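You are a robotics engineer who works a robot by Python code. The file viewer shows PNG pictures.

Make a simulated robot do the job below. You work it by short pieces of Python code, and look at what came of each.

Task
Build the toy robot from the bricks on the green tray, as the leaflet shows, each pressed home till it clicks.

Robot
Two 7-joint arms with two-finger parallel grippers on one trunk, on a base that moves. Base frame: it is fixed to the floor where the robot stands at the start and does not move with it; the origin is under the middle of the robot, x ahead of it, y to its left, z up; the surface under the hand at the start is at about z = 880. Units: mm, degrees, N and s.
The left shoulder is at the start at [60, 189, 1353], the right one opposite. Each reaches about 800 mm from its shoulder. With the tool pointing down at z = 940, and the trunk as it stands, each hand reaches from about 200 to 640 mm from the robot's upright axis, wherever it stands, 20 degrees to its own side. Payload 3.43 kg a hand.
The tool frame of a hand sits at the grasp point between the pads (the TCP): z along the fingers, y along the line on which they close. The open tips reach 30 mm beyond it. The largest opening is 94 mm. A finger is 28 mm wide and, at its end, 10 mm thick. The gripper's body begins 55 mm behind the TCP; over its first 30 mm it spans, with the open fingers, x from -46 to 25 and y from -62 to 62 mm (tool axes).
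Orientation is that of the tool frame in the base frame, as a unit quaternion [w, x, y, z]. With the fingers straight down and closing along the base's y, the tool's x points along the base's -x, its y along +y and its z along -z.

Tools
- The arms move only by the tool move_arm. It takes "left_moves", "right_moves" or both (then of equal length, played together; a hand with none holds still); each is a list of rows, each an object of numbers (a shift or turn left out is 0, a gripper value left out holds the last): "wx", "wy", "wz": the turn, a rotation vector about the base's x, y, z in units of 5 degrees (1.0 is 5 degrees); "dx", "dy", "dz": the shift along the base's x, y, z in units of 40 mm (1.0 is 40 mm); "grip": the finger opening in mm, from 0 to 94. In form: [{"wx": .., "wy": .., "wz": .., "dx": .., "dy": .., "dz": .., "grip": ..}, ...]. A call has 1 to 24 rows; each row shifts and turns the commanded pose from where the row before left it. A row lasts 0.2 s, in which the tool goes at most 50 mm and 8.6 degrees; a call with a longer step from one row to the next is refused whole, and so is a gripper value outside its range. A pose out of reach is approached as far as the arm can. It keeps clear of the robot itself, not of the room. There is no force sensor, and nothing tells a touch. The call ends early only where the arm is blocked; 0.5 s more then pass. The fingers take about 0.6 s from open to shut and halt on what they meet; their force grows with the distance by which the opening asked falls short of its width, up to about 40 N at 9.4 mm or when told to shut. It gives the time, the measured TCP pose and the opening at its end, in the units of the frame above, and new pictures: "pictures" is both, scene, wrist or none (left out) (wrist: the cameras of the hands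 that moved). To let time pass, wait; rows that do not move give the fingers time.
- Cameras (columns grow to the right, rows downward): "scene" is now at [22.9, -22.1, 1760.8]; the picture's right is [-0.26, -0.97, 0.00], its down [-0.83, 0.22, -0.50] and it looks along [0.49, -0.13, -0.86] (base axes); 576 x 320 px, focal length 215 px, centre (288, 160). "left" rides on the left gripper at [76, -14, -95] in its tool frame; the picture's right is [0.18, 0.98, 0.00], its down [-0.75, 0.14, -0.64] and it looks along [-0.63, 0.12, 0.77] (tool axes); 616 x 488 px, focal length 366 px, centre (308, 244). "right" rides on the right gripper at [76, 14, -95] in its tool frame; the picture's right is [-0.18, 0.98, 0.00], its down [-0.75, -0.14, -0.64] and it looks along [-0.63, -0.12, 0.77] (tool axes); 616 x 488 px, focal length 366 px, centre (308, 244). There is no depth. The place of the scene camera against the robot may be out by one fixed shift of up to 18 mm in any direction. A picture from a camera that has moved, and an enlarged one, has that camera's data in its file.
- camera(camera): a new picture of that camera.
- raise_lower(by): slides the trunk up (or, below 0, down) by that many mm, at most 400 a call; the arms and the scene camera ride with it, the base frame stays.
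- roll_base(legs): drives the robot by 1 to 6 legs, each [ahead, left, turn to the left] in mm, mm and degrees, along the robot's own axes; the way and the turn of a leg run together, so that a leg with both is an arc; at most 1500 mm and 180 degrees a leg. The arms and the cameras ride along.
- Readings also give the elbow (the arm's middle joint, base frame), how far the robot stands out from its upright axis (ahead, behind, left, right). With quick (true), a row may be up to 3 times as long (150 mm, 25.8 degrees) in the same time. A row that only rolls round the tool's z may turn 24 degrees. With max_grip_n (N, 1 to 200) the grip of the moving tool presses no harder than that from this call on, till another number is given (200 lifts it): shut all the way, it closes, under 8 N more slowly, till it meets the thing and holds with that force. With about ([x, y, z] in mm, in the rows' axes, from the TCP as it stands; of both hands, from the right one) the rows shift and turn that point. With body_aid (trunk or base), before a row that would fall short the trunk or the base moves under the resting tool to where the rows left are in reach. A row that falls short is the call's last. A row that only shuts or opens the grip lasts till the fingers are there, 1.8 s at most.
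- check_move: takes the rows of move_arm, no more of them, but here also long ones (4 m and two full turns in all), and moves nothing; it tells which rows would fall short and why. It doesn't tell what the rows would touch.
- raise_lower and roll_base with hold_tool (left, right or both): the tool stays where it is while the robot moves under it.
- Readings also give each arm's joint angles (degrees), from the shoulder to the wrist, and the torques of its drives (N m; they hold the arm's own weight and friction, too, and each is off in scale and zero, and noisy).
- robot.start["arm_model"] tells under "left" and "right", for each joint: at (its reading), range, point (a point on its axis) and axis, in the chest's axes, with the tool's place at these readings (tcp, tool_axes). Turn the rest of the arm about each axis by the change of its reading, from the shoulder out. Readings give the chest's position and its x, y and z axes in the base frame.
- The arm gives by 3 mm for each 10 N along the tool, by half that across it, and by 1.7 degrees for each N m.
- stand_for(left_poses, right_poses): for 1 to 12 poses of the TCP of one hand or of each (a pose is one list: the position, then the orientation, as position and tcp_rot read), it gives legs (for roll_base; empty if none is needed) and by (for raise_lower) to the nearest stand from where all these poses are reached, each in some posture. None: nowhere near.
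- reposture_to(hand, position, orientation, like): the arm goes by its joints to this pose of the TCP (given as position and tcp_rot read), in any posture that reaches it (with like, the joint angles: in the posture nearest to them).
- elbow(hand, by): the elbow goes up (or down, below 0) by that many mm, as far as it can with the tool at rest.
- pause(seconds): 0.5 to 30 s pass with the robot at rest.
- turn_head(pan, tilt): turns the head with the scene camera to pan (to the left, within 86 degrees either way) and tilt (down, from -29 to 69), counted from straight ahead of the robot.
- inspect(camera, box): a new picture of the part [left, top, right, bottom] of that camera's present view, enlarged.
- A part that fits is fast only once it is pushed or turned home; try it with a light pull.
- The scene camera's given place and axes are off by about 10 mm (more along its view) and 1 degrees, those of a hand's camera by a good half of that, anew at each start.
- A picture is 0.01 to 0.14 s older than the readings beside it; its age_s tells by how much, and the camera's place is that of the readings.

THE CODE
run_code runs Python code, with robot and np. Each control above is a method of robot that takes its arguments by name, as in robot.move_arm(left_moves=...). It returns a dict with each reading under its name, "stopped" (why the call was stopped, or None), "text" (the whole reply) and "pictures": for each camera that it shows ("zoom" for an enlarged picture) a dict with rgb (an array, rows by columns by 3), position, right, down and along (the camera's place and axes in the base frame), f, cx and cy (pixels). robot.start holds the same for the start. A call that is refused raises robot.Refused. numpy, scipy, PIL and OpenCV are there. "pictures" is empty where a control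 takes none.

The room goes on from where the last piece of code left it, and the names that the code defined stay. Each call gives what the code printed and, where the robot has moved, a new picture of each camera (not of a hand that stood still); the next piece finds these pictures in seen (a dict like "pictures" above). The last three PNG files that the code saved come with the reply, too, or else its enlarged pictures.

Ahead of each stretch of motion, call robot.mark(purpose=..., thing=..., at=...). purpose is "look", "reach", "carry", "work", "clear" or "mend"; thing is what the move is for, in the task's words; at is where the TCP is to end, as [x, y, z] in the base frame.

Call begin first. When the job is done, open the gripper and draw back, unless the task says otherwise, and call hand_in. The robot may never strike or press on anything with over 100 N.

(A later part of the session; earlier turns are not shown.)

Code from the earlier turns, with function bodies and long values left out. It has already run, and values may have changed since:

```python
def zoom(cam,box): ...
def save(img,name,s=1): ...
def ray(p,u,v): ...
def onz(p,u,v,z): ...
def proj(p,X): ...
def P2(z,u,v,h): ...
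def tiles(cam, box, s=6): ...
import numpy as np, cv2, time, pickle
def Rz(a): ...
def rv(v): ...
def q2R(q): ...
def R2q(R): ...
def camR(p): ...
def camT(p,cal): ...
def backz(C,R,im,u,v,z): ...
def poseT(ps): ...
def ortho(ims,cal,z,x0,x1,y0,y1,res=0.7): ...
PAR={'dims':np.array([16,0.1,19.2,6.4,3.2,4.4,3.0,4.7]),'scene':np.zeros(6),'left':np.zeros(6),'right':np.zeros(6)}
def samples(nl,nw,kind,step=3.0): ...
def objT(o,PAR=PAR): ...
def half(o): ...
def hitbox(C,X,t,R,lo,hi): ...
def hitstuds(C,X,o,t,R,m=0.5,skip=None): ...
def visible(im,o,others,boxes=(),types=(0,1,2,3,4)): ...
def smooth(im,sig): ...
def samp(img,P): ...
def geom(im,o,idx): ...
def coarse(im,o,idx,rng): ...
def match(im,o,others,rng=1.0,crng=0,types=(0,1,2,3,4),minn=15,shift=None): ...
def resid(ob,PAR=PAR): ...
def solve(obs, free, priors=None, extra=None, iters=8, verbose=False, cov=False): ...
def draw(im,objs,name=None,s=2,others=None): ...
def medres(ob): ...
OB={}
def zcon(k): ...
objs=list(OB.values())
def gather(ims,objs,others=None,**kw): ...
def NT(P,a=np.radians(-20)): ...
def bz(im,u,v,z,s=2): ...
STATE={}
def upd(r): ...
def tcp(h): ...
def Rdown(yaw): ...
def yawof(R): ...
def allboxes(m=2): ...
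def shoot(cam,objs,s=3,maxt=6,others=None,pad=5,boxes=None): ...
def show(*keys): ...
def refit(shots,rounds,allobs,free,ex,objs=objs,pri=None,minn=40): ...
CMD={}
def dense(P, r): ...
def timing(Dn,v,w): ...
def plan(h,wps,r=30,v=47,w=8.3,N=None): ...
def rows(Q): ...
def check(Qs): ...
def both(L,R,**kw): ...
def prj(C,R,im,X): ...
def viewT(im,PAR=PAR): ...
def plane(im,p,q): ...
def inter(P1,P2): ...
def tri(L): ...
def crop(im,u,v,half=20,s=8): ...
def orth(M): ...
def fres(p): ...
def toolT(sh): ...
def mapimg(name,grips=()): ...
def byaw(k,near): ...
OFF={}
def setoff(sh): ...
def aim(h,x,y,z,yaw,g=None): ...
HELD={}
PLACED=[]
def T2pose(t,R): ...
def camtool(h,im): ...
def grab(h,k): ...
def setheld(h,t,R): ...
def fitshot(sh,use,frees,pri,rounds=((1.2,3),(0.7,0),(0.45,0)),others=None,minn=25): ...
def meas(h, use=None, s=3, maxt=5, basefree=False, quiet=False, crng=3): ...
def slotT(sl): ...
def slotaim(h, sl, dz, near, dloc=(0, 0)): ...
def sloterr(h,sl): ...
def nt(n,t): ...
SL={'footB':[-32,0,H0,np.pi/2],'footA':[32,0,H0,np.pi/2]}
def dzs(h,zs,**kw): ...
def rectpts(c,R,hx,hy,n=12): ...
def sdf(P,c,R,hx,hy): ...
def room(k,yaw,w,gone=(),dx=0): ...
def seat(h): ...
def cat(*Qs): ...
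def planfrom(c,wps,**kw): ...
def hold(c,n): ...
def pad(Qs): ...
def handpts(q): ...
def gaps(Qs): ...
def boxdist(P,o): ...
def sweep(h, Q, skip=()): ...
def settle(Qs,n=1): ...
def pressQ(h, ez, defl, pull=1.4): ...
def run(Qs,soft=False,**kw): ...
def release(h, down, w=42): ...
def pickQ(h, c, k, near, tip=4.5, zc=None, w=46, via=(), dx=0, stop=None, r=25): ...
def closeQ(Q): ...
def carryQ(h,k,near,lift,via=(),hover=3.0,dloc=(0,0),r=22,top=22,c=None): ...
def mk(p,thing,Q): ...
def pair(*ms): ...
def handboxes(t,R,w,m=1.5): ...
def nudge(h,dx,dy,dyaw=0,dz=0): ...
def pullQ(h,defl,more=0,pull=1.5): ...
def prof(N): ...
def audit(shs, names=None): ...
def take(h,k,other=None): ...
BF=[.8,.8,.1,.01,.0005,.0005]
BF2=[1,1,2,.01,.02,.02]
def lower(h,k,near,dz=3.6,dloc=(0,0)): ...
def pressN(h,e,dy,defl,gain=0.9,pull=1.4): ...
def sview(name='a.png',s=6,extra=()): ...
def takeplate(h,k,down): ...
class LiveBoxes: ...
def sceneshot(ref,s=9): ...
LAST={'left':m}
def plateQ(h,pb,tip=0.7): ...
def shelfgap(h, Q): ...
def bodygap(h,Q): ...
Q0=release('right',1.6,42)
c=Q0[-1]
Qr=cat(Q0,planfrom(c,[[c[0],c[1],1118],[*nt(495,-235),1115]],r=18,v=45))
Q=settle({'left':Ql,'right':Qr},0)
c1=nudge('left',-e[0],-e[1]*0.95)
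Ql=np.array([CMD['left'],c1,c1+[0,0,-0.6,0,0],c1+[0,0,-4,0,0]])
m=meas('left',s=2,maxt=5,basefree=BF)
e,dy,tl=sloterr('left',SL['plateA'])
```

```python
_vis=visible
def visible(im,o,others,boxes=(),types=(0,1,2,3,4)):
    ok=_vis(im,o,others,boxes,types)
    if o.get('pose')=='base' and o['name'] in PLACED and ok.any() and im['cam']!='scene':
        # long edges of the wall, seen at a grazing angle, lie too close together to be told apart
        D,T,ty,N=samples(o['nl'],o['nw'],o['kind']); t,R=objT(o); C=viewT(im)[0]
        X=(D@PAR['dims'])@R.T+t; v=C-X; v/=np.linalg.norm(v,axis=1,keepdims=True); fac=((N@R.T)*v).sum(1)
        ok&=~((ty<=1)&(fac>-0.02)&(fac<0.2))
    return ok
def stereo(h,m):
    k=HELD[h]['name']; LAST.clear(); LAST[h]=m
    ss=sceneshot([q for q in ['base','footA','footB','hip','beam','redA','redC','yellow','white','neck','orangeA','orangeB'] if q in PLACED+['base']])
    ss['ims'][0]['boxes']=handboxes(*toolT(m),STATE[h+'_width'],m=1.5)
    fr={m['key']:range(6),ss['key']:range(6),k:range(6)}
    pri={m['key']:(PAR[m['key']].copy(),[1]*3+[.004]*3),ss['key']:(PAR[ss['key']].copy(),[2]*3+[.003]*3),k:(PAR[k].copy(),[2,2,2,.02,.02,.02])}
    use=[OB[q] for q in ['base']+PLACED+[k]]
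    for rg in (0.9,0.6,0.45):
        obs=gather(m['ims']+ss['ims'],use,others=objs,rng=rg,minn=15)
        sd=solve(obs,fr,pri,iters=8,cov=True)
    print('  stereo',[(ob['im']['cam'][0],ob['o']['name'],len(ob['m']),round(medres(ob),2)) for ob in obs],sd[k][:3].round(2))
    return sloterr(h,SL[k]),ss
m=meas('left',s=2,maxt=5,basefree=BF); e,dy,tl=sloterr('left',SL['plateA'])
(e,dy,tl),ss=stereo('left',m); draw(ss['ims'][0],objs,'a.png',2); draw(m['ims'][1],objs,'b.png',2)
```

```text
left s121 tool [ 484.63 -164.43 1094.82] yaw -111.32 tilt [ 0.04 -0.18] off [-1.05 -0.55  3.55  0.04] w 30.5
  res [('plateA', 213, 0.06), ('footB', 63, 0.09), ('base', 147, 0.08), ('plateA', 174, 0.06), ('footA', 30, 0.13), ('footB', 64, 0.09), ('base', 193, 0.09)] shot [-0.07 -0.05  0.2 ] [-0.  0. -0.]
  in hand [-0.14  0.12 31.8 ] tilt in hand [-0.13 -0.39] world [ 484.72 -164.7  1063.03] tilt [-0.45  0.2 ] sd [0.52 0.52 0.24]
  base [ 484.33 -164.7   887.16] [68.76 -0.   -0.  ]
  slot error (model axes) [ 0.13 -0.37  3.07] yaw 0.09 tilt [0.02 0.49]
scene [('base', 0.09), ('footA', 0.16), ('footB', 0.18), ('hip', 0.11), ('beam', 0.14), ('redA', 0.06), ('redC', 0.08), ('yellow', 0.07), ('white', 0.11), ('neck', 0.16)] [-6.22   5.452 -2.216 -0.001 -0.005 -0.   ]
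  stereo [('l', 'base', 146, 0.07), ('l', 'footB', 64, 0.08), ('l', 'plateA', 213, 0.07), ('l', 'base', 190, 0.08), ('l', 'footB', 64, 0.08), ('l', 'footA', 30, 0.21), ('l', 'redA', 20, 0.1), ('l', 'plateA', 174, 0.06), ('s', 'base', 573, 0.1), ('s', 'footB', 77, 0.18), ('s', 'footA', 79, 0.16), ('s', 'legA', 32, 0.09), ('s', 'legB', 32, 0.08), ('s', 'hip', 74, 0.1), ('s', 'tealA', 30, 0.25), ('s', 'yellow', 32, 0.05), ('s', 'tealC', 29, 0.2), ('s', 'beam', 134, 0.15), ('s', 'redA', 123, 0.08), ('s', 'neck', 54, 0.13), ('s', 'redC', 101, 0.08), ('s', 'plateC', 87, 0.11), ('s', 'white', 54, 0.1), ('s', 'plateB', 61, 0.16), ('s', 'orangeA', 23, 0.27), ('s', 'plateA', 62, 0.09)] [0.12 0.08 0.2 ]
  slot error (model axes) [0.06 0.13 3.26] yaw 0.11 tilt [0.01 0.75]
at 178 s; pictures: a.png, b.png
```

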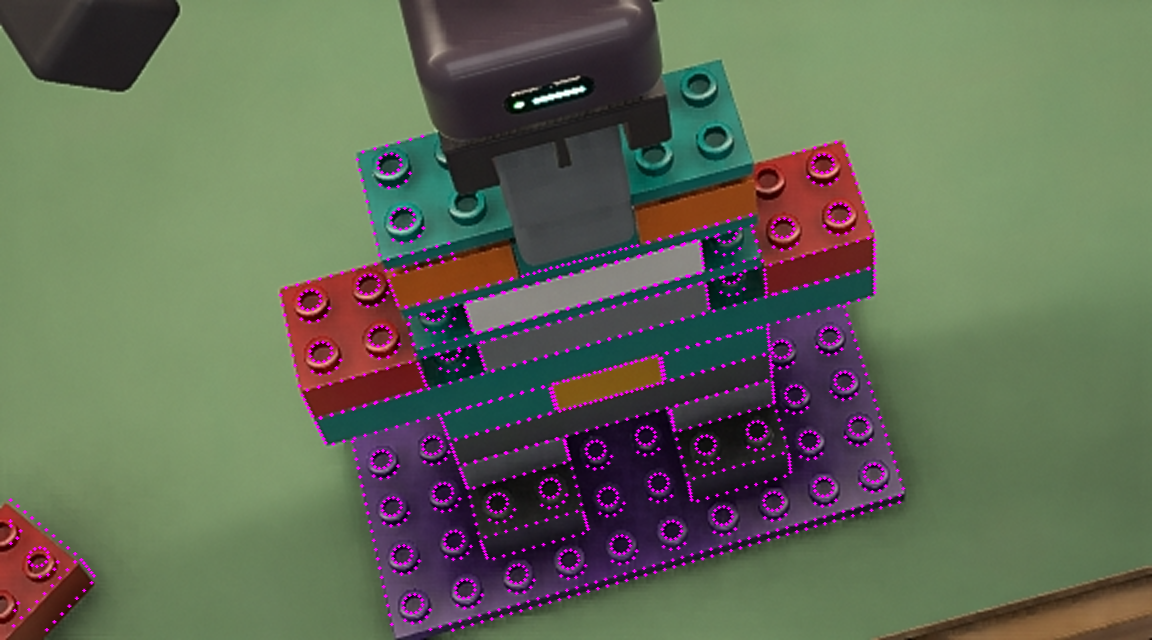

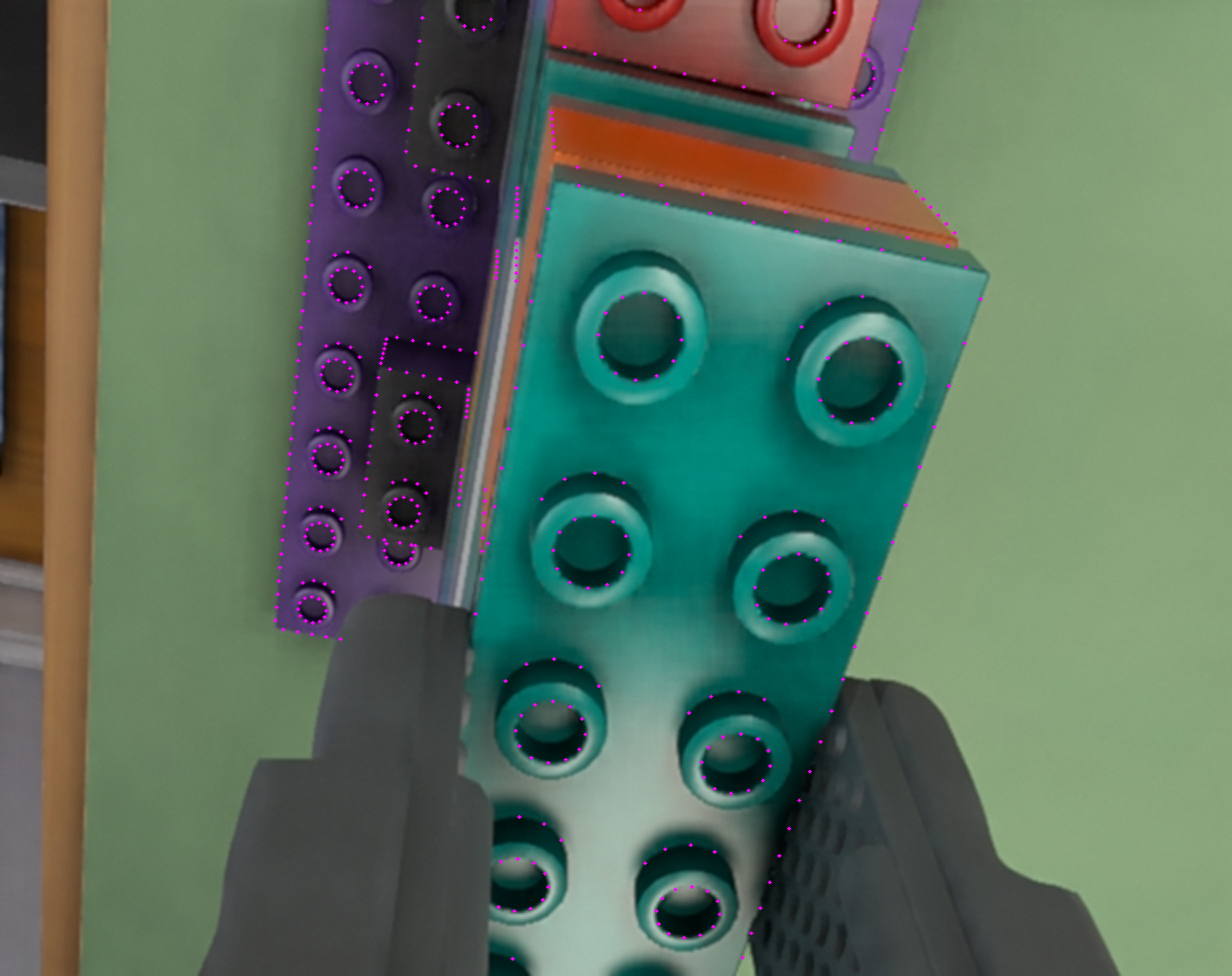

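```python
mk('work','teal 2x6 plate (step 12)',np.array([CMD['left']+[0,0,0,0,0]]))
r=dzs('left',[-4,-8,-11.5,-14.5],soft=True); print(STATE['left_joint torques'])
m=meas('left',s=2,maxt=5,basefree=BF); e,dy,tl=sloterr('left',SL['plateA'])
(e,dy,tl),ss=stereo('left',m); z=sview()
```

```text
[-0.92, 2.54, 2.63, 2.22, 0.33, -0.88, 0.05]
left s123 tool [ 484.87 -164.99 1091.44] yaw -111.34 tilt [ 0.38 -0.26] off [-0.81 -1.12 14.66  0.02] w 30.5
  res [('plateA', 211, 0.06), ('footB', 64, 0.07), ('base', 152, 0.08), ('plateA', 175, 0.06), ('footA', 29, 0.11), ('footB', 64, 0.06), ('base', 194, 0.09)] shot [-0.38  0.21  0.41] [-0.03  0.05 -0.  ]
  in hand [-0.11  0.09 31.65] tilt in hand [-0.17 -0.01] world [ 485.13 -165.26 1059.79] tilt [-0.45  0.1 ] sd [0.52 0.52 0.23]
  base [ 484.85 -165.    887.15] [68.74  0.01 -0.  ]
  slot error (model axes) [-0.13 -0.36 -0.16] yaw 0.10 tilt [-0.06  0.46]
scene [('base', 0.1), ('footA', 0.16), ('footB', 0.18), ('hip', 0.12), ('beam', 0.12), ('redA', 0.07), ('redC', 0.1), ('yellow', 0.08), ('white', 0.11), ('neck', 0.15)] [-5.351  5.248 -1.927 -0.001 -0.004 -0.001]
  stereo [('l', 'base', 151, 0.08), ('l', 'footB', 64, 0.07), ('l', 'plateA', 211, 0.06), ('l', 'base', 193, 0.08), ('l', 'footB', 64, 0.06), ('l', 'footA', 29, 0.14), ('l', 'redA', 21, 0.12), ('l', 'plateA', 175, 0.07), ('s', 'base', 575, 0.11), ('s', 'footB', 77, 0.19), ('s', 'footA', 77, 0.16), ('s', 'legA', 32, 0.12), ('s', 'legB', 32, 0.06), ('s', 'hip', 74, 0.12), ('s', 'tealA', 30, 0.22), ('s', 'yellow', 32, 0.06), ('s', 'tealC', 27, 0.16), ('s', 'beam', 129, 0.14), ('s', 'redA', 123, 0.08), ('s', 'neck', 54, 0.12), ('s', 'redC', 100, 0.09), ('s', 'plateC', 88, 0.11), ('s', 'white', 54, 0.1), ('s', 'plateB', 36, 0.15), ('s', 'orangeA', 18, 0.17), ('s', 'plateA', 62,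 0.08)] [0.11 0.08 0.19]
  slot error (model axes) [0.03 0.15 0.04] yaw 0.12 tilt [-0.02  0.65]
at 179 s; pictures: scene, left, a.png
```

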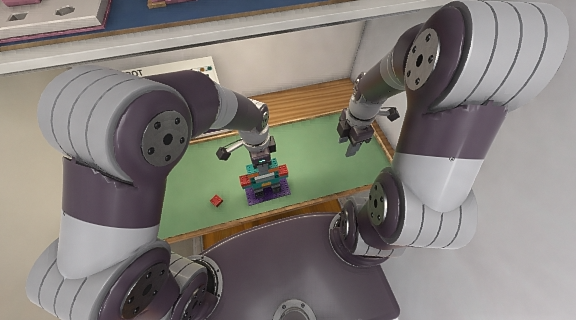

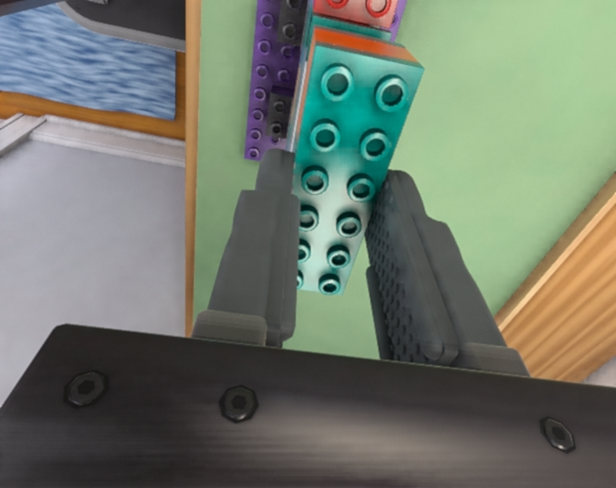

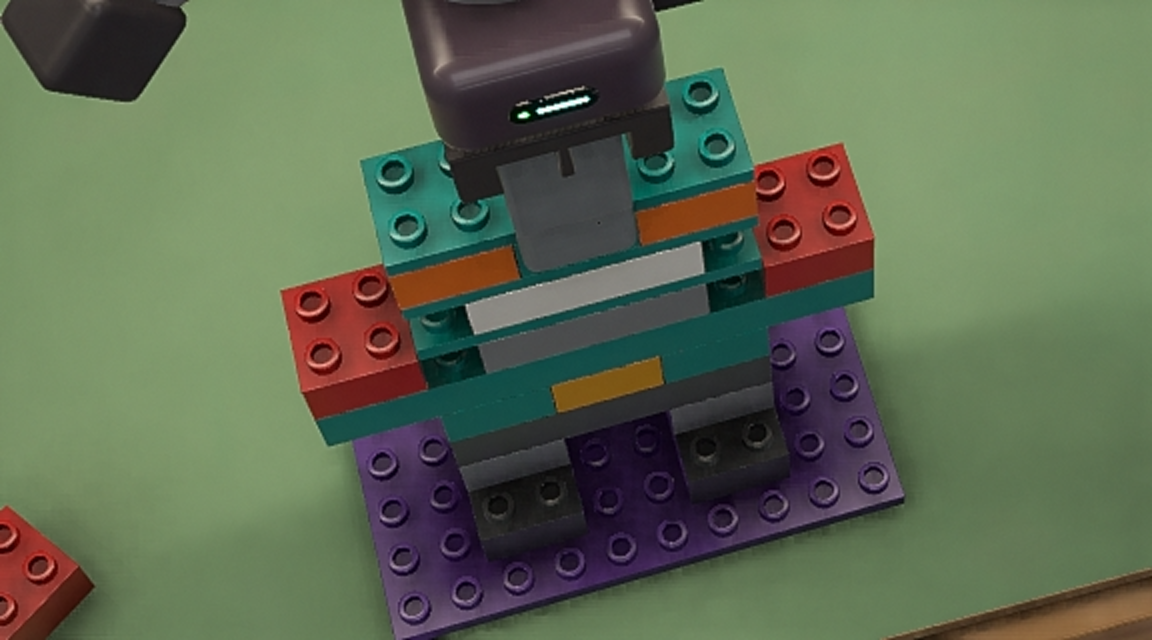

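```python
c=CMD['left'].copy(); Ql=np.array([c]+[c+[0,0,z_,0,0] for z_ in (6,12,15.5,16.8)])
mk('work','teal 2x6 plate (step 12)',Ql)
r=run({'left':Ql},soft=True)
m=meas('left',s=2,maxt=5,basefree=BF2); e,dy,tl=sloterr('left',SL['plateA']); z=sview()
```

```text
left s125 tool [ 485.71 -165.6  1091.95] yaw -111.29 tilt [ 0.15 -0.19] off [ 0.03 -1.73 -1.63  0.08] w 30.5
  res [('plateA', 212, 0.06), ('footB', 63, 0.08), ('base', 152, 0.09), ('plateA', 175, 0.07), ('footA', 29, 0.12), ('footB', 64, 0.1), ('base', 194, 0.09)] shot [-0.12  0.21 -0.06] [ 0.01  0.01 -0.  ]
  in hand [-0.12  0.1  31.66] tilt in hand [-0.17 -0.  ] world [ 485.84 -165.85 1060.29] tilt [-0.22  0.03] sd [0.57 0.57 0.66]
  base [ 485.11 -165.46  887.6 ] [68.79  0.1   0.03]
  slot error (model axes) [ 0.15 -0.63 -0.11] yaw 0.10 tilt [0.04 0.28]
at 180 s; pictures: scene, a.png
```

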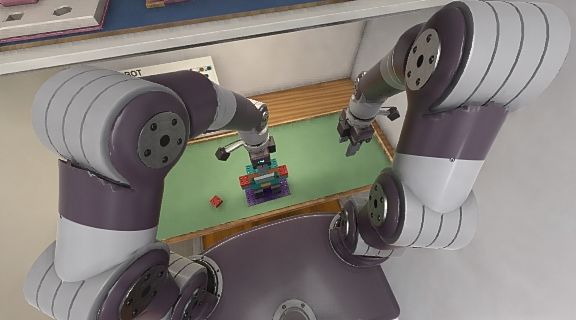

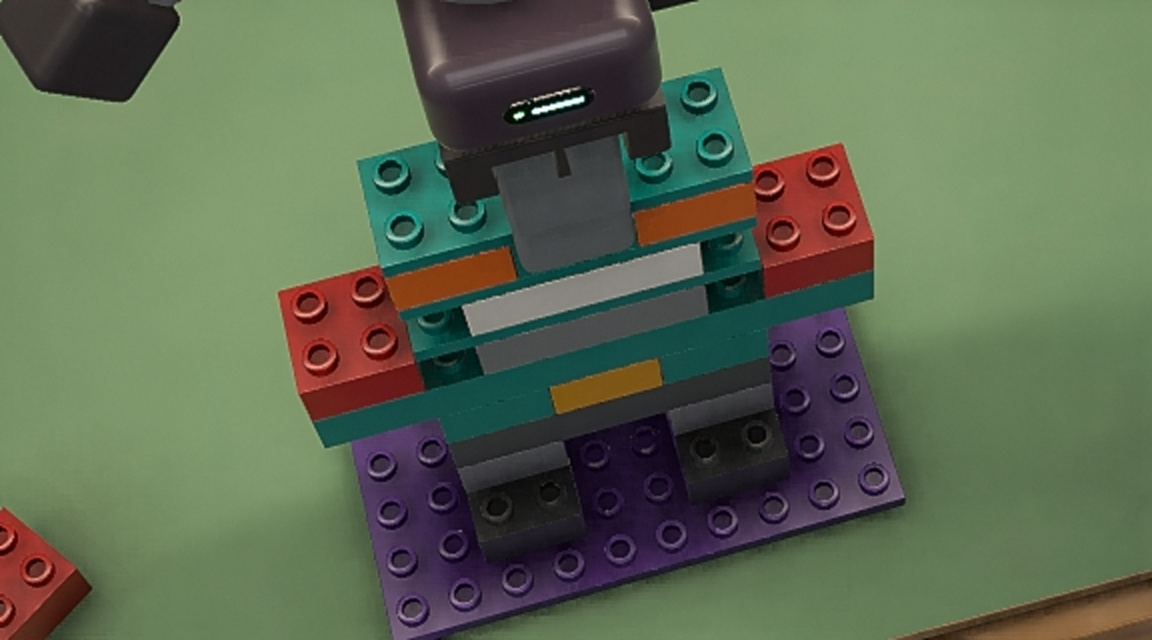

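```python
OFF['left']=np.array([0.5,-1.9,-1.1,0.]); Q0=release('left',0.8,42)
print(Q0)
Ql=cat(Q0,pickQ('left',Q0[-1],'redB',-75,zc=1122,w=42,via=[[*nt(512,190),1095,-90]],r=20))
np.set_printoptions(precision=1,suppress=True)
print(Ql)
print(check({'left':Ql})); print(gaps({'left':Ql})); print(shelfgap('left',Ql)); print(bodygap('left',Ql)); print(sweep('left',Ql,skip=['redB']))
```

```text
[[ 485.68046447 -163.87152304 1093.57592565 -111.36755958    0.        ]
 [ 485.68046447 -163.87152304 1092.77592565 -111.36755958    0.        ]
 [ 485.68046447 -163.87152304 1092.77592565 -111.36755958   42.        ]]
[[ 485.7 -163.9 1093.6 -111.4    0. ]
 [ 485.7 -163.9 1092.8 -111.4    0. ]
 [ 485.7 -163.9 1092.8 -111.4   42. ]
 [ 486.9 -160.8 1114.4 -110.9   42. ]
 [ 503.1 -121.1 1114.2 -105.2   42. ]
 [ 519.6  -80.2 1106.8  -99.3   42. ]
 [ 536.2  -39.4 1099.3  -93.4   42. ]
 [ 547.4  -11.2 1072.2  -87.4   42. ]
 [ 550.2   -2.8 1028.4  -82.5   42. ]
 [ 553.     5.6  984.6  -77.5   42. ]
 [ 554.1    9.1  949.1  -75.5   42. ]
 [ 554.1    9.1  929.   -75.5   42. ]
 [ 554.1    9.1  922.8  -75.5   42. ]]
every row is in reach
[156, 156, 156, 158, 201, 245, 286, 313, 323, 337, 345, 347, 348]
[66, 66, 66, 55, 55, 59, 63, 73, 76, 64, 46, 35, 31]
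[58, 57, 57, 78, 78, 73, 82, 80, 65, 48, 38, 37, 37]
left tealB:-1 tealB:-1 plateA:4 plateA:13 plateA:10 plateA:34 redA:62 plateA:59 redA:40 redA:33 redA:33 beam:33
None
at 180 s; pictures: scene
```

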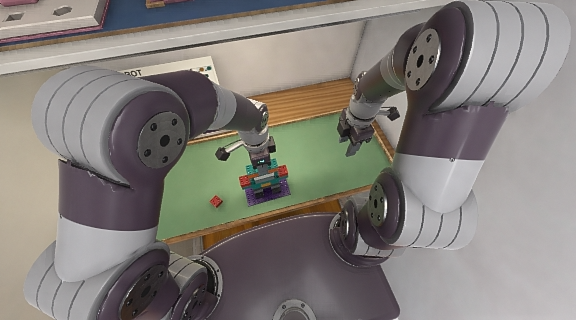

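```python
Ql=cat(Q0,pickQ('left',Q0[-1],'redB',-75,zc=1126,w=42,via=[[*nt(512,180),1108,-90]],r=20))
print(Ql)
print(check({'left':Ql})); print(shelfgap('left',Ql)); print(bodygap('left',Ql)); sweep('left',Ql,skip=['redB'])
mk('reach','red 2x2 brick',Ql); run({'left':Ql}); FOCUS={'left':'redB'}; m=meas('left',s=2,maxt=2,use=['redB'])
show()
```

```text
[[ 485.7 -163.9 1093.6 -111.4    0. ]
 [ 485.7 -163.9 1092.8 -111.4    0. ]
 [ 485.7 -163.9 1092.8 -111.4   42. ]
 [ 486.  -163.1 1113.  -111.3   42. ]
 [ 499.2 -130.5 1121.7 -106.2   42. ]
 [ 514.4  -93.2 1116.8 -100.5   42. ]
 [ 529.6  -55.9 1112.   -94.8   42. ]
 [ 542.7  -23.1 1096.6  -89.    42. ]
 [ 546.4  -12.8 1057.6  -84.8   42. ]
 [ 549.7   -3.3 1018.2  -80.8   42. ]
 [ 553.     6.   978.9  -76.8   42. ]
 [ 554.1    9.1  946.7  -75.5   42. ]
 [ 554.1    9.1  928.4  -75.5   42. ]
 [ 554.1    9.1  922.8  -75.5   42. ]]
every row is in reach
[66, 66, 66, 56, 50, 53, 56, 64, 76, 75, 62, 45, 34, 31]
[58, 57, 57, 77, 85, 81, 86, 89, 69, 61, 45, 38, 37, 37]
left tealB:-1 tealB:-1 plateA:4 plateA:14 plateA:17 plateA:25 plateA:56 redA:59 plateA:55 redA:37 redA:32 redA:33 beam:33
left s126 tool [554.6   8.  921.6] yaw -75.64 tilt [-0.  -0.1] off [ 0.5 -1.2 -1.2 -0.2] w 41.8
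  res [('redB', 119, 0.04)] shot [ 1.2 -0.2 -0.7] [-0. -0.  0.]
left [555.8   8.6 921.9] yaw -75.53 tilt [ 0.1 -0.1] w 41.8 j [-4.3, 23.8, 45.2, 108.7, 2.4, 2.1, -52.0] elbow [513.6, 29.3, 1397.0]
right [ 370.2 -401.9 1117.1] yaw 68.81 tilt [-0.1  0.1] w 41.5 j [20.3, -5.2, 27.9, 120.7, -0.1, 36.8, -110.7] elbow [230.1, -277.7, 1516.8]
t 183.5 base [184.0, -25.0, -21.6] chest [185.9, -24.5, 1225.9]
at 184 s; pictures: scene, left, 916_zoom.png
```

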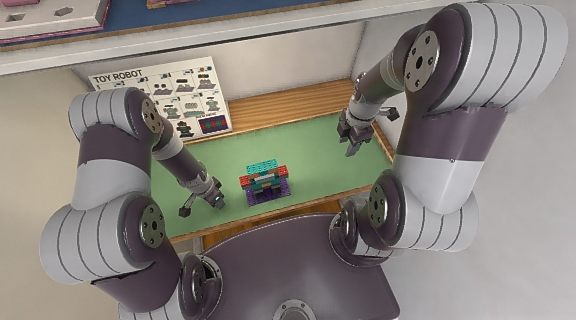

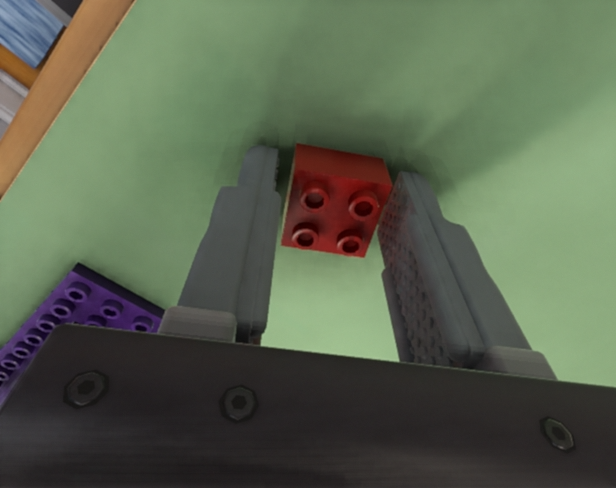

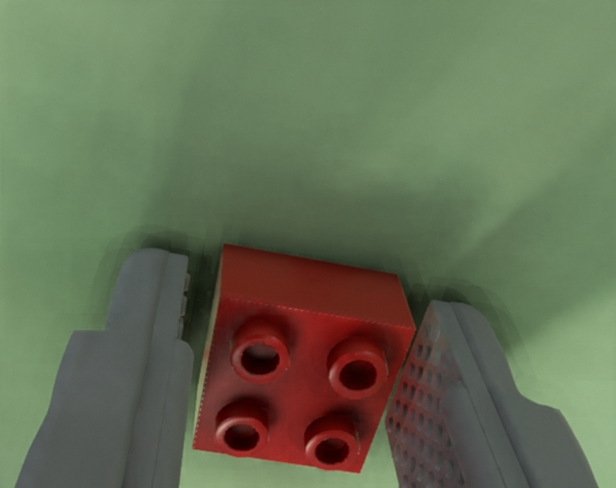

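```python
r=robot.inspect(camera='scene',box=[150,55,240,140])
from PIL import Image
Image.fromarray(r['pictures']['zoom']['rgb']).resize((1080,1020),Image.LANCZOS).save('a.png')
print(SL['redB'],SL['plateA'])
```

```text
[0, 0, 179.2, 0] [0, 0, 172.79999999999998, 0]
at 184 s; pictures: a.png
```

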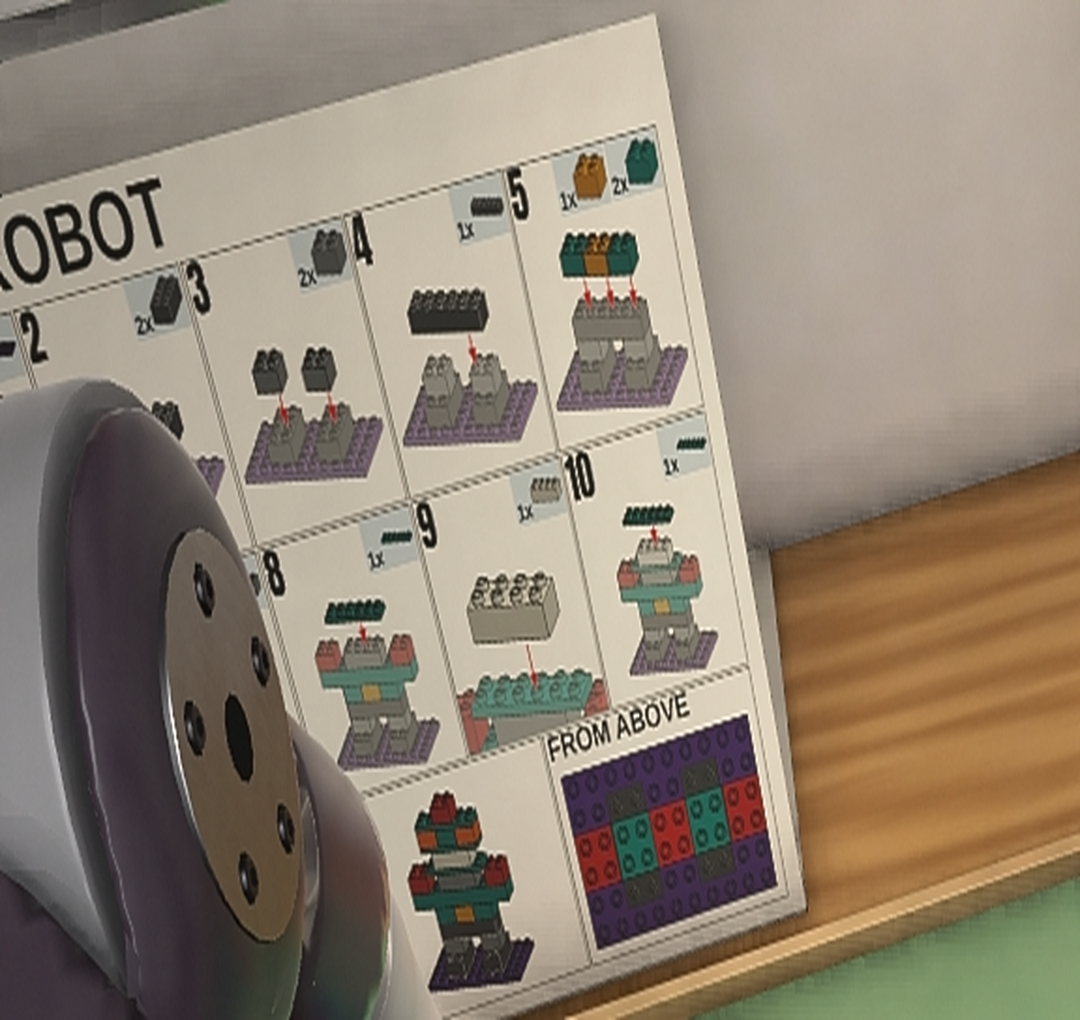

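```python
mk('reach','red 2x2 brick',np.array([CMD['left']]))
m=take('left','redB'); OFF['left']=np.array([-0.6,-1.4,-0.6,0.])
print(HELD)
Ql=carryQ('left','redB',-111.1,1040,via=[[*nt(512,150),1126,-103]],top=20,r=24)
print(Ql)
print(check({'left':Ql})); print(shelfgap('left',Ql)); print(bodygap('left',Ql)); sweep('left',Ql,skip=['redB'])
```

```text
left s127 tool [553.9   6.9 921.8] yaw -75.63 tilt [-0.1 -0.1] off [-0.3 -2.2 -1.  -0.2] w 30.7
  res [('redB', 91, 0.05), ('base', 121, 0.04)] shot [ 0.6  0.2 -0.8] [ 0. -0.  0.]
  in hand [-0.9 -0.1 34.9] tilt in hand [-0.1  0.4] world [554.    6.  886.9] tilt [0.4 0.1] sd [0.2 0.3 0.4]
{'left': {'name': 'redB', 't': array([-0.9, -0.1, 34.9]), 'R': array([[-1., -0., -0.],
       [-0.,  1.,  0.],
       [ 0.,  0., -1.]])}}
[[ 554.1    9.1  922.8  -75.5    0. ]
 [ 554.1    9.1  944.1  -75.5    0. ]
 [ 554.1    9.1  986.8  -75.5    0. ]
 [ 553.7    8.  1029.4  -76.     0. ]
 [ 547.7   -7.9 1063.7  -83.1    0. ]
 [ 540.8  -26.4 1089.4  -91.3    0. ]
 [ 533.4  -46.  1114.9  -99.5    0. ]
 [ 518.9  -82.2 1126.9 -105.2    0. ]
 [ 502.9 -121.8 1128.  -108.1    0. ]
 [ 490.1 -153.4 1128.7 -110.4    0. ]
 [ 486.1 -163.2 1115.2 -111.1    0. ]
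 [ 486.1 -163.2 1109.3 -111.1    0. ]]
every row is in reach
[30, 43, 65, 76, 75, 68, 54, 47, 46, 46, 54, 58]
[37, 37, 51, 73, 76, 82, 94, 93, 91, 92, 79, 73]
left beam:34 redA:34 redA:51 plateA:65 redA:63 plateA:61 plateA:31 plateA:22 plateA:22 plateA:9 plateA:3
at 185 s; pictures: scene, left, 922_zoom.png, 923_zoom.png
```

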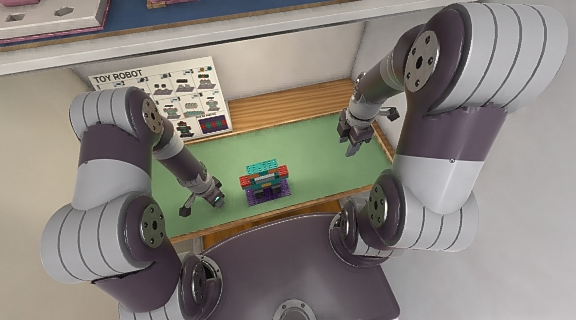

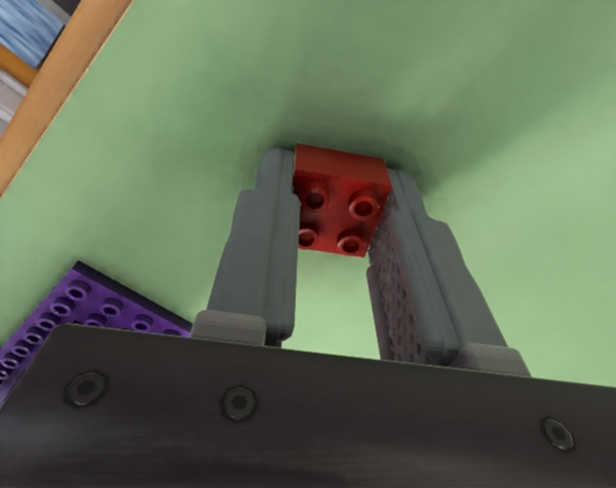

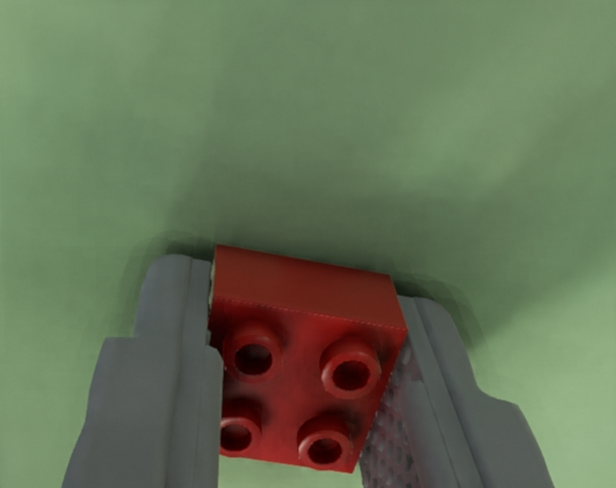

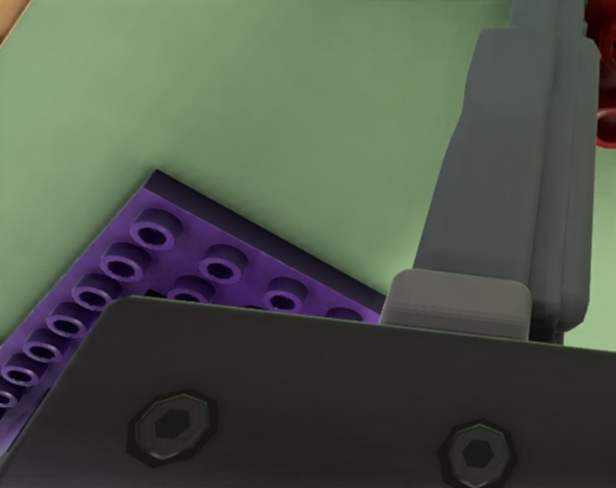

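```python
mk('carry','red 2x2 brick',Ql); run({'left':Ql}); m=meas('left',s=2,maxt=5,basefree=BF); print(sloterr('left',SL['redB']))
```

```text
left s128 tool [ 485.  -164.3 1108.2] yaw -111.22 tilt [0.  0.2] off [-1.1 -1.1 -1.1 -0.1] w 30.7
  res [('plateA', 88, 0.05), ('redB', 95, 0.05), ('footB', 64, 0.07), ('base', 168, 0.08), ('plateA', 77, 0.05), ('footA', 28, 0.19), ('redB', 78, 0.05), ('footB', 64, 0.08), ('base', 194, 0.08)] shot [-0.1 -0.7  0.6] [-0.1 -0.1 -0. ]
  in hand [-0.8 -0.1 34.7] tilt in hand [-0.3  0.3] world [ 484.6 -164.9 1073.4] tilt [ 0.2 -0.6] sd [0.5 0.5 0.2]
  base [ 485.2 -164.5  887.1] [68.8  0.   0. ]
  slot error (model axes) [-0.5  0.4  7.1] yaw -0.13 tilt [-0.5 -0.4]
(array([-0.5,  0.4,  7.1]), np.float64(-0.13494330810536326), array([-0.5, -0.4]))
at 187 s; pictures: scene, left, 929_zoom.png, 930_zoom.png
```

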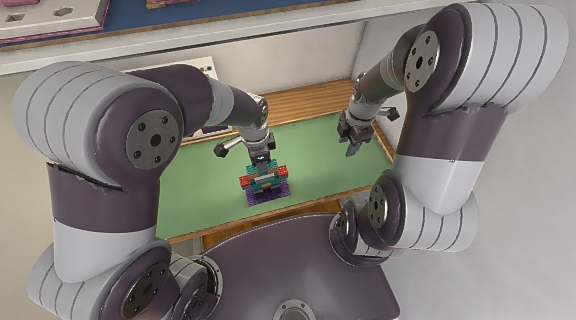

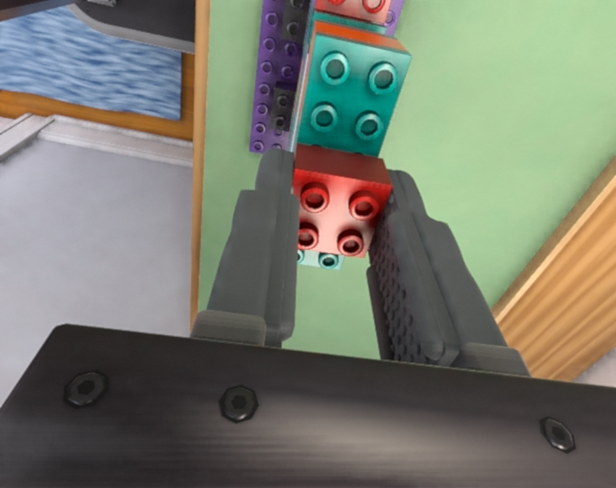

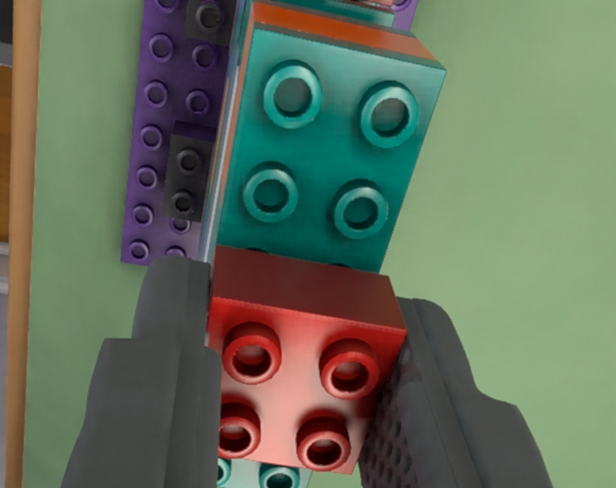

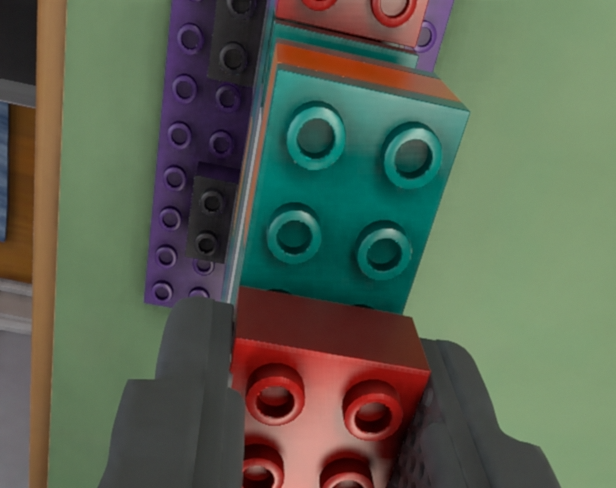

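```python
Ql=lower('left','redB',-111.1); print(Ql); mk('work','red 2x2 brick',Ql); run({'left':Ql}); m=meas('left',s=2,maxt=5,basefree=BF); e,dy,tl=sloterr('left',SL['redB'])
```

```text
[[ 486.1 -163.2 1109.3 -111.1    0. ]
 [ 486.7 -162.8 1108.1 -111.     0. ]
 [ 486.7 -162.8 1105.8 -111.     0. ]]
left s129 tool [ 486.1 -164.4 1105.1] yaw -111.21 tilt [0.  0.2] off [-0.6 -1.7 -0.7 -0.2] w 30.7
  res [('plateA', 79, 0.06), ('redB', 95, 0.05), ('footB', 64, 0.07), ('base', 169, 0.09), ('plateA', 72, 0.05), ('footA', 29, 0.19), ('redB', 78, 0.04), ('footB', 64, 0.07), ('base', 192, 0.09)] shot [ 0.   0.  -0.6] [-0.  -0.1  0. ]
  in hand [-0.8 -0.1 34.7] tilt in hand [-0.2  0.4] world [ 485.6 -165.  1070.4] tilt [ 0.3 -0.5] sd [0.5 0.5 0.2]
  base [ 485.1 -164.6  887.2] [68.8  0.   0. ]
  slot error (model axes) [-0.2 -0.6  4. ] yaw -0.11 tilt [-0.4 -0.5]
at 189 s; pictures: scene, left, 935_zoom.png, 936_zoom.png
```

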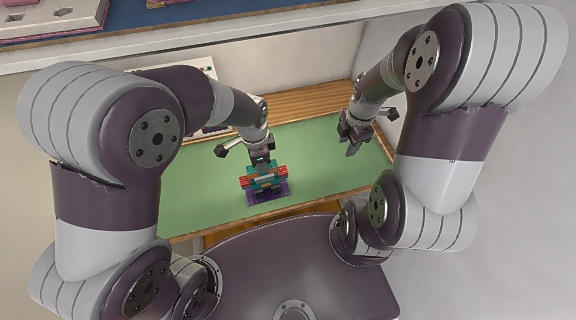

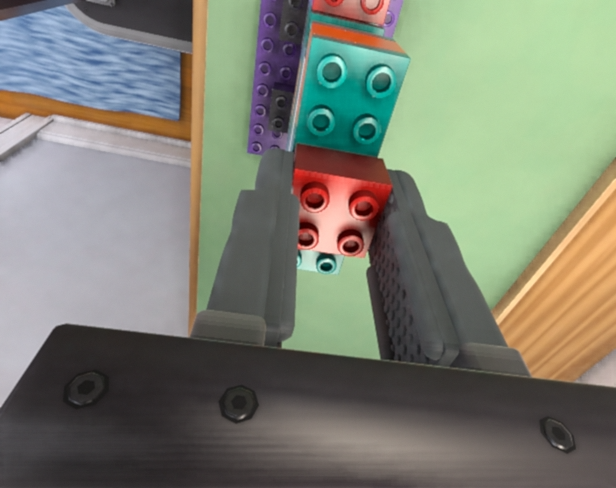

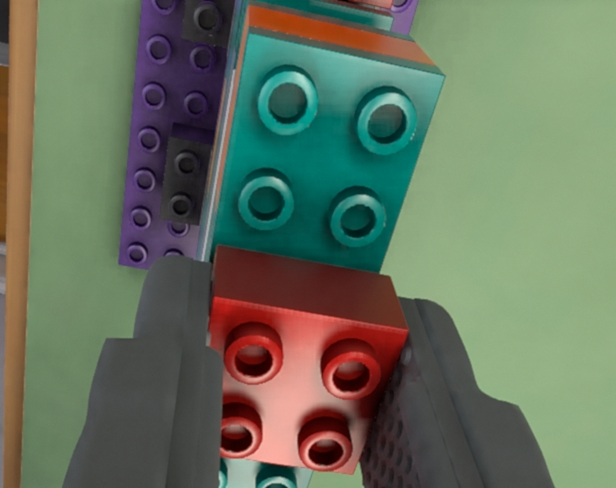

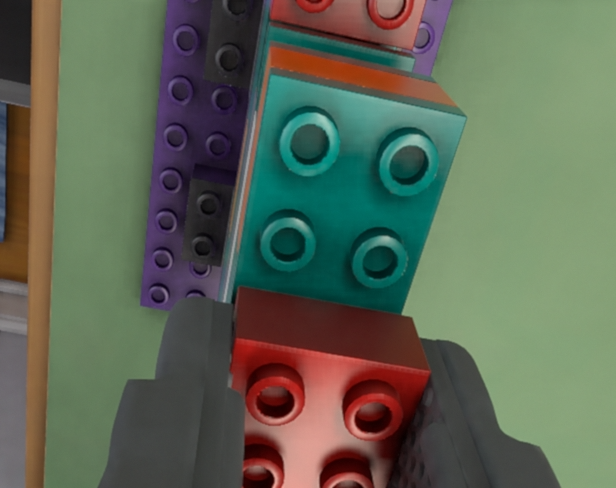

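```python
Ql=pressN('left',e,dy,8.5,gain=0.7,pull=2.0); print(Ql)
r=run({'left':Ql},soft=True); print(r['stopped']); m=meas('left',s=2,maxt=5,basefree=BF2); e,dy,tl=sloterr('left',SL['redB'])
```

```text
[[ 486.7 -162.8 1105.8 -111.     0. ]
 [ 486.3 -162.5 1105.8 -111.     0. ]
 [ 486.3 -162.5 1105.3 -111.     0. ]
 [ 486.3 -162.5 1102.6 -111.     0. ]
 [ 486.3 -162.5 1099.5 -111.     0. ]
 [ 486.3 -162.5 1096.4 -111.     0. ]
 [ 486.3 -162.5 1093.2 -111.     0. ]
 [ 486.3 -162.5 1093.2 -111.     0. ]
 [ 486.3 -162.5 1097.9 -111.     0. ]
 [ 486.3 -162.5 1102.3 -111.     0. ]
 [ 486.3 -162.5 1103.7 -111.     0. ]]
None
left s130 tool [ 486.  -165.2 1101.6] yaw -111.37 tilt [-0.   0.2] off [-0.3 -2.8 -2.2 -0.4] w 30.7
  res [('plateA', 77, 0.05), ('redB', 95, 0.05), ('footB', 64, 0.06), ('base', 171, 0.07), ('plateA', 72, 0.05), ('footA', 28, 0.22), ('redB', 78, 0.04), ('footB', 64, 0.08), ('base', 189, 0.07)] shot [ 0.1  0.1 -0.1] [ 0. -0.  0.]
  in hand [-0.9  0.  34.9] tilt in hand [-0.1  0.1] world [ 485.7 -166.  1066.7] tilt [ 0.1 -0.3] sd [0.6 0.6 0.7]
  base [ 484.9 -164.8  887.9] [68.7  0.3  0.3]
  slot error (model axes) [-0.3 -0.  -0.4] yaw -0.01 tilt [-0.1  0.1]
at 191 s; pictures: scene, left, 941_zoom.png, 942_zoom.png
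```

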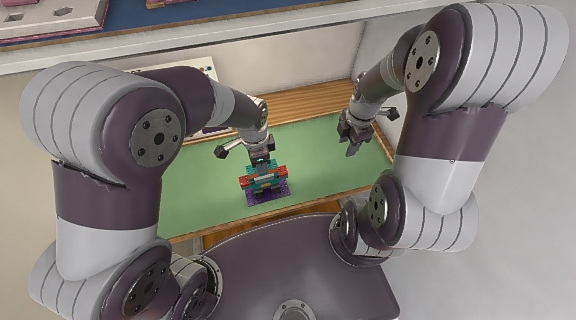

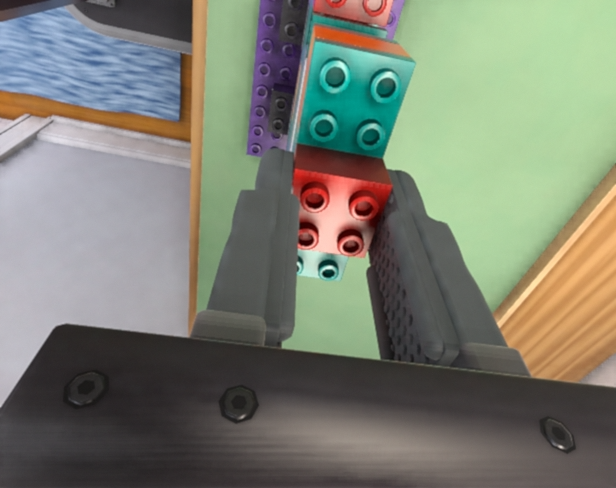

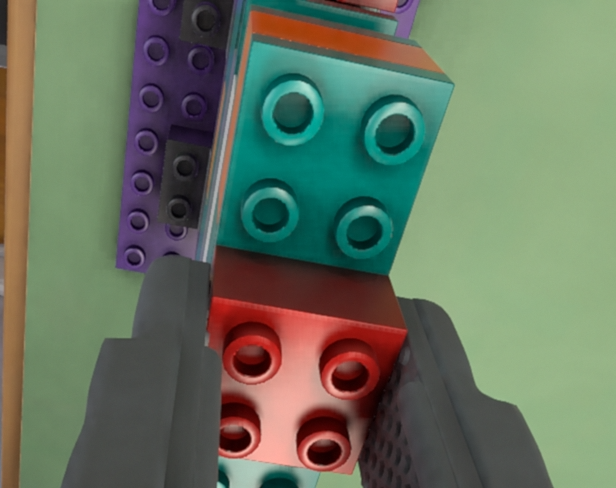

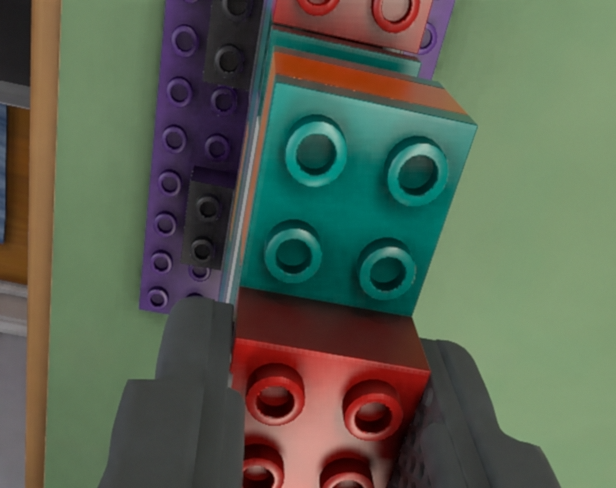

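```python
OFF['left']=np.array([-0.3,-2.6,-1.0,-0.3]); Q0=release('left',2.0,42); c=Q0[-1]
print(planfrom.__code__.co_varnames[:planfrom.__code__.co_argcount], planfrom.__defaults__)
Ql=cat(Q0,planfrom(c,[[c[0],c[1],1142,c[3],42],[*nt(495,260),1130,-95,42]],r=18,v=45))
print(Ql)
print(check({'left':Ql})); print(shelfgap('left',Ql)); print(bodygap('left',Ql)); sweep('left',Ql)
```

```text
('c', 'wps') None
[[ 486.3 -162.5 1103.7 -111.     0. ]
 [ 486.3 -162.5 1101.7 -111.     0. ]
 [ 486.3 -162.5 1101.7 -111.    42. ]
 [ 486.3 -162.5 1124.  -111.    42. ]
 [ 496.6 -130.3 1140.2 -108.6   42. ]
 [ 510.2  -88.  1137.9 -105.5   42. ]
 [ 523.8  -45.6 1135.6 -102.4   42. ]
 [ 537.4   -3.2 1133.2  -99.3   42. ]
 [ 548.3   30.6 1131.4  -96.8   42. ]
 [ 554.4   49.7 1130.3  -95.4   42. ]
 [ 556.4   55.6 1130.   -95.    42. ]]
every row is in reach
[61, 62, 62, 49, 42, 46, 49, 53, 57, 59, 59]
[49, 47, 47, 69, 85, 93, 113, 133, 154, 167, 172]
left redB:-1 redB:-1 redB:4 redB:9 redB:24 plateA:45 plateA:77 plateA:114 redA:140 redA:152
at 191 s; pictures: scene
```

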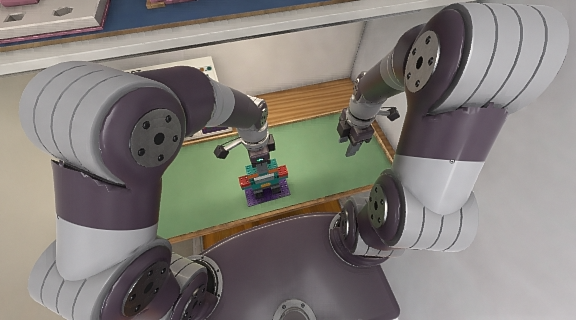

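```python
mk('clear','toy robot',Ql); run({'left':Ql}); show(); sview()
```

```text
left [ 555.6   55.6 1129.7] yaw -94.94 tilt [0.1 0.1] w 41.9 j [5.0, -7.6, 25.1, 123.8, -0.2, 38.6, -78.1] elbow [369.0, 112.4, 1526.8]
right [ 370.8 -401.6 1116. ] yaw 68.81 tilt [-0.1  0.1] w 41.5 j [20.3, -5.2, 27.8, 120.7, -0.1, 36.8, -110.6] elbow [227.1, -275.1, 1516.3]
t 194.1 base [184.0, -25.0, -21.6] chest [186.6, -25.8, 1226.4]
at 194 s; pictures: scene, left, a.png
```

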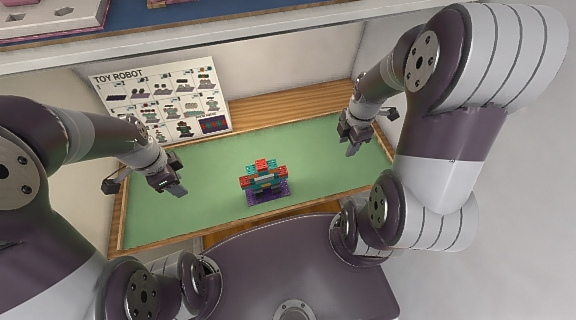

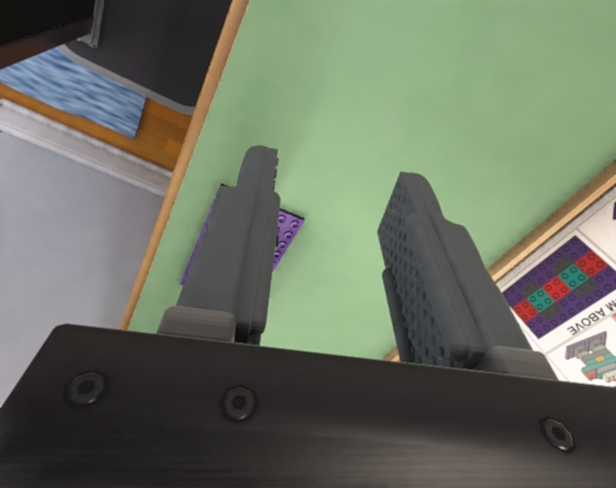

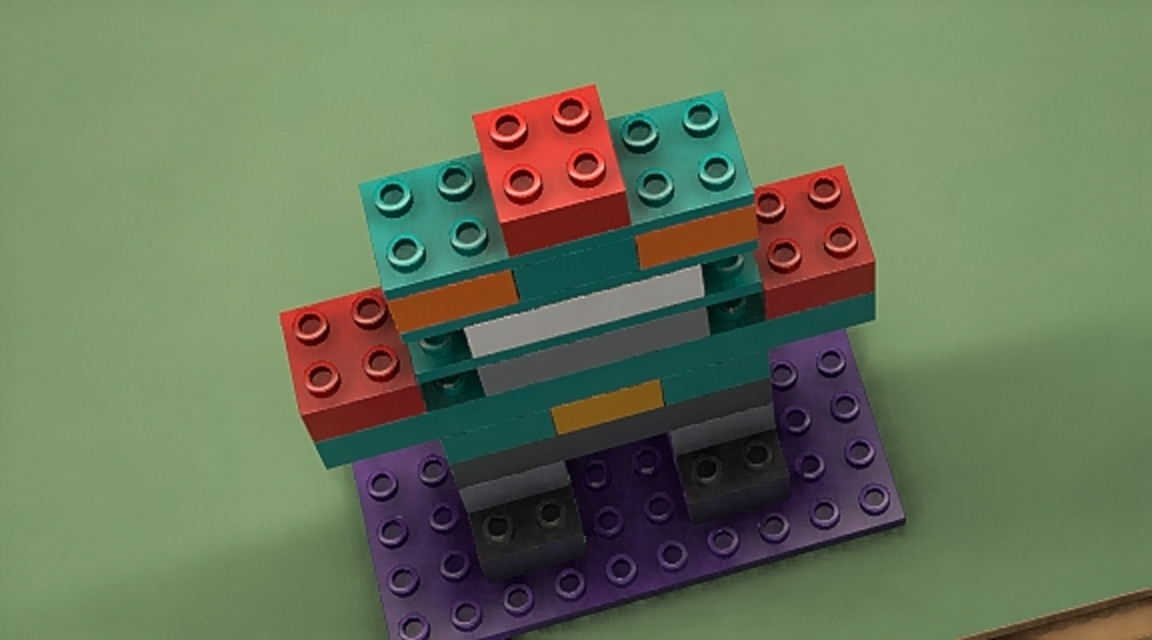

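```python
r=robot.inspect(camera='scene',box=[92,55,188,125]); Image.fromarray(r['pictures']['zoom']['rgb']).resize((1344,980),Image.LANCZOS).save('a.png')
r=robot.inspect(camera='scene',box=[140,78,236,148]); Image.fromarray(r['pictures']['zoom']['rgb']).resize((1344,980),Image.LANCZOS).save('b.png')
r=robot.inspect(camera='scene',box=[232,154,296,210]); Image.fromarray(r['pictures']['zoom']['rgb']).resize((1280,1120),Image.LANCZOS).save('c.png')
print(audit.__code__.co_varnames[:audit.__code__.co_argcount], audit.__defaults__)
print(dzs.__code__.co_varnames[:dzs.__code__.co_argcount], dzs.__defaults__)
```

```text
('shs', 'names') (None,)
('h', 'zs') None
at 194 s; pictures: a.png, b.png, c.png
```

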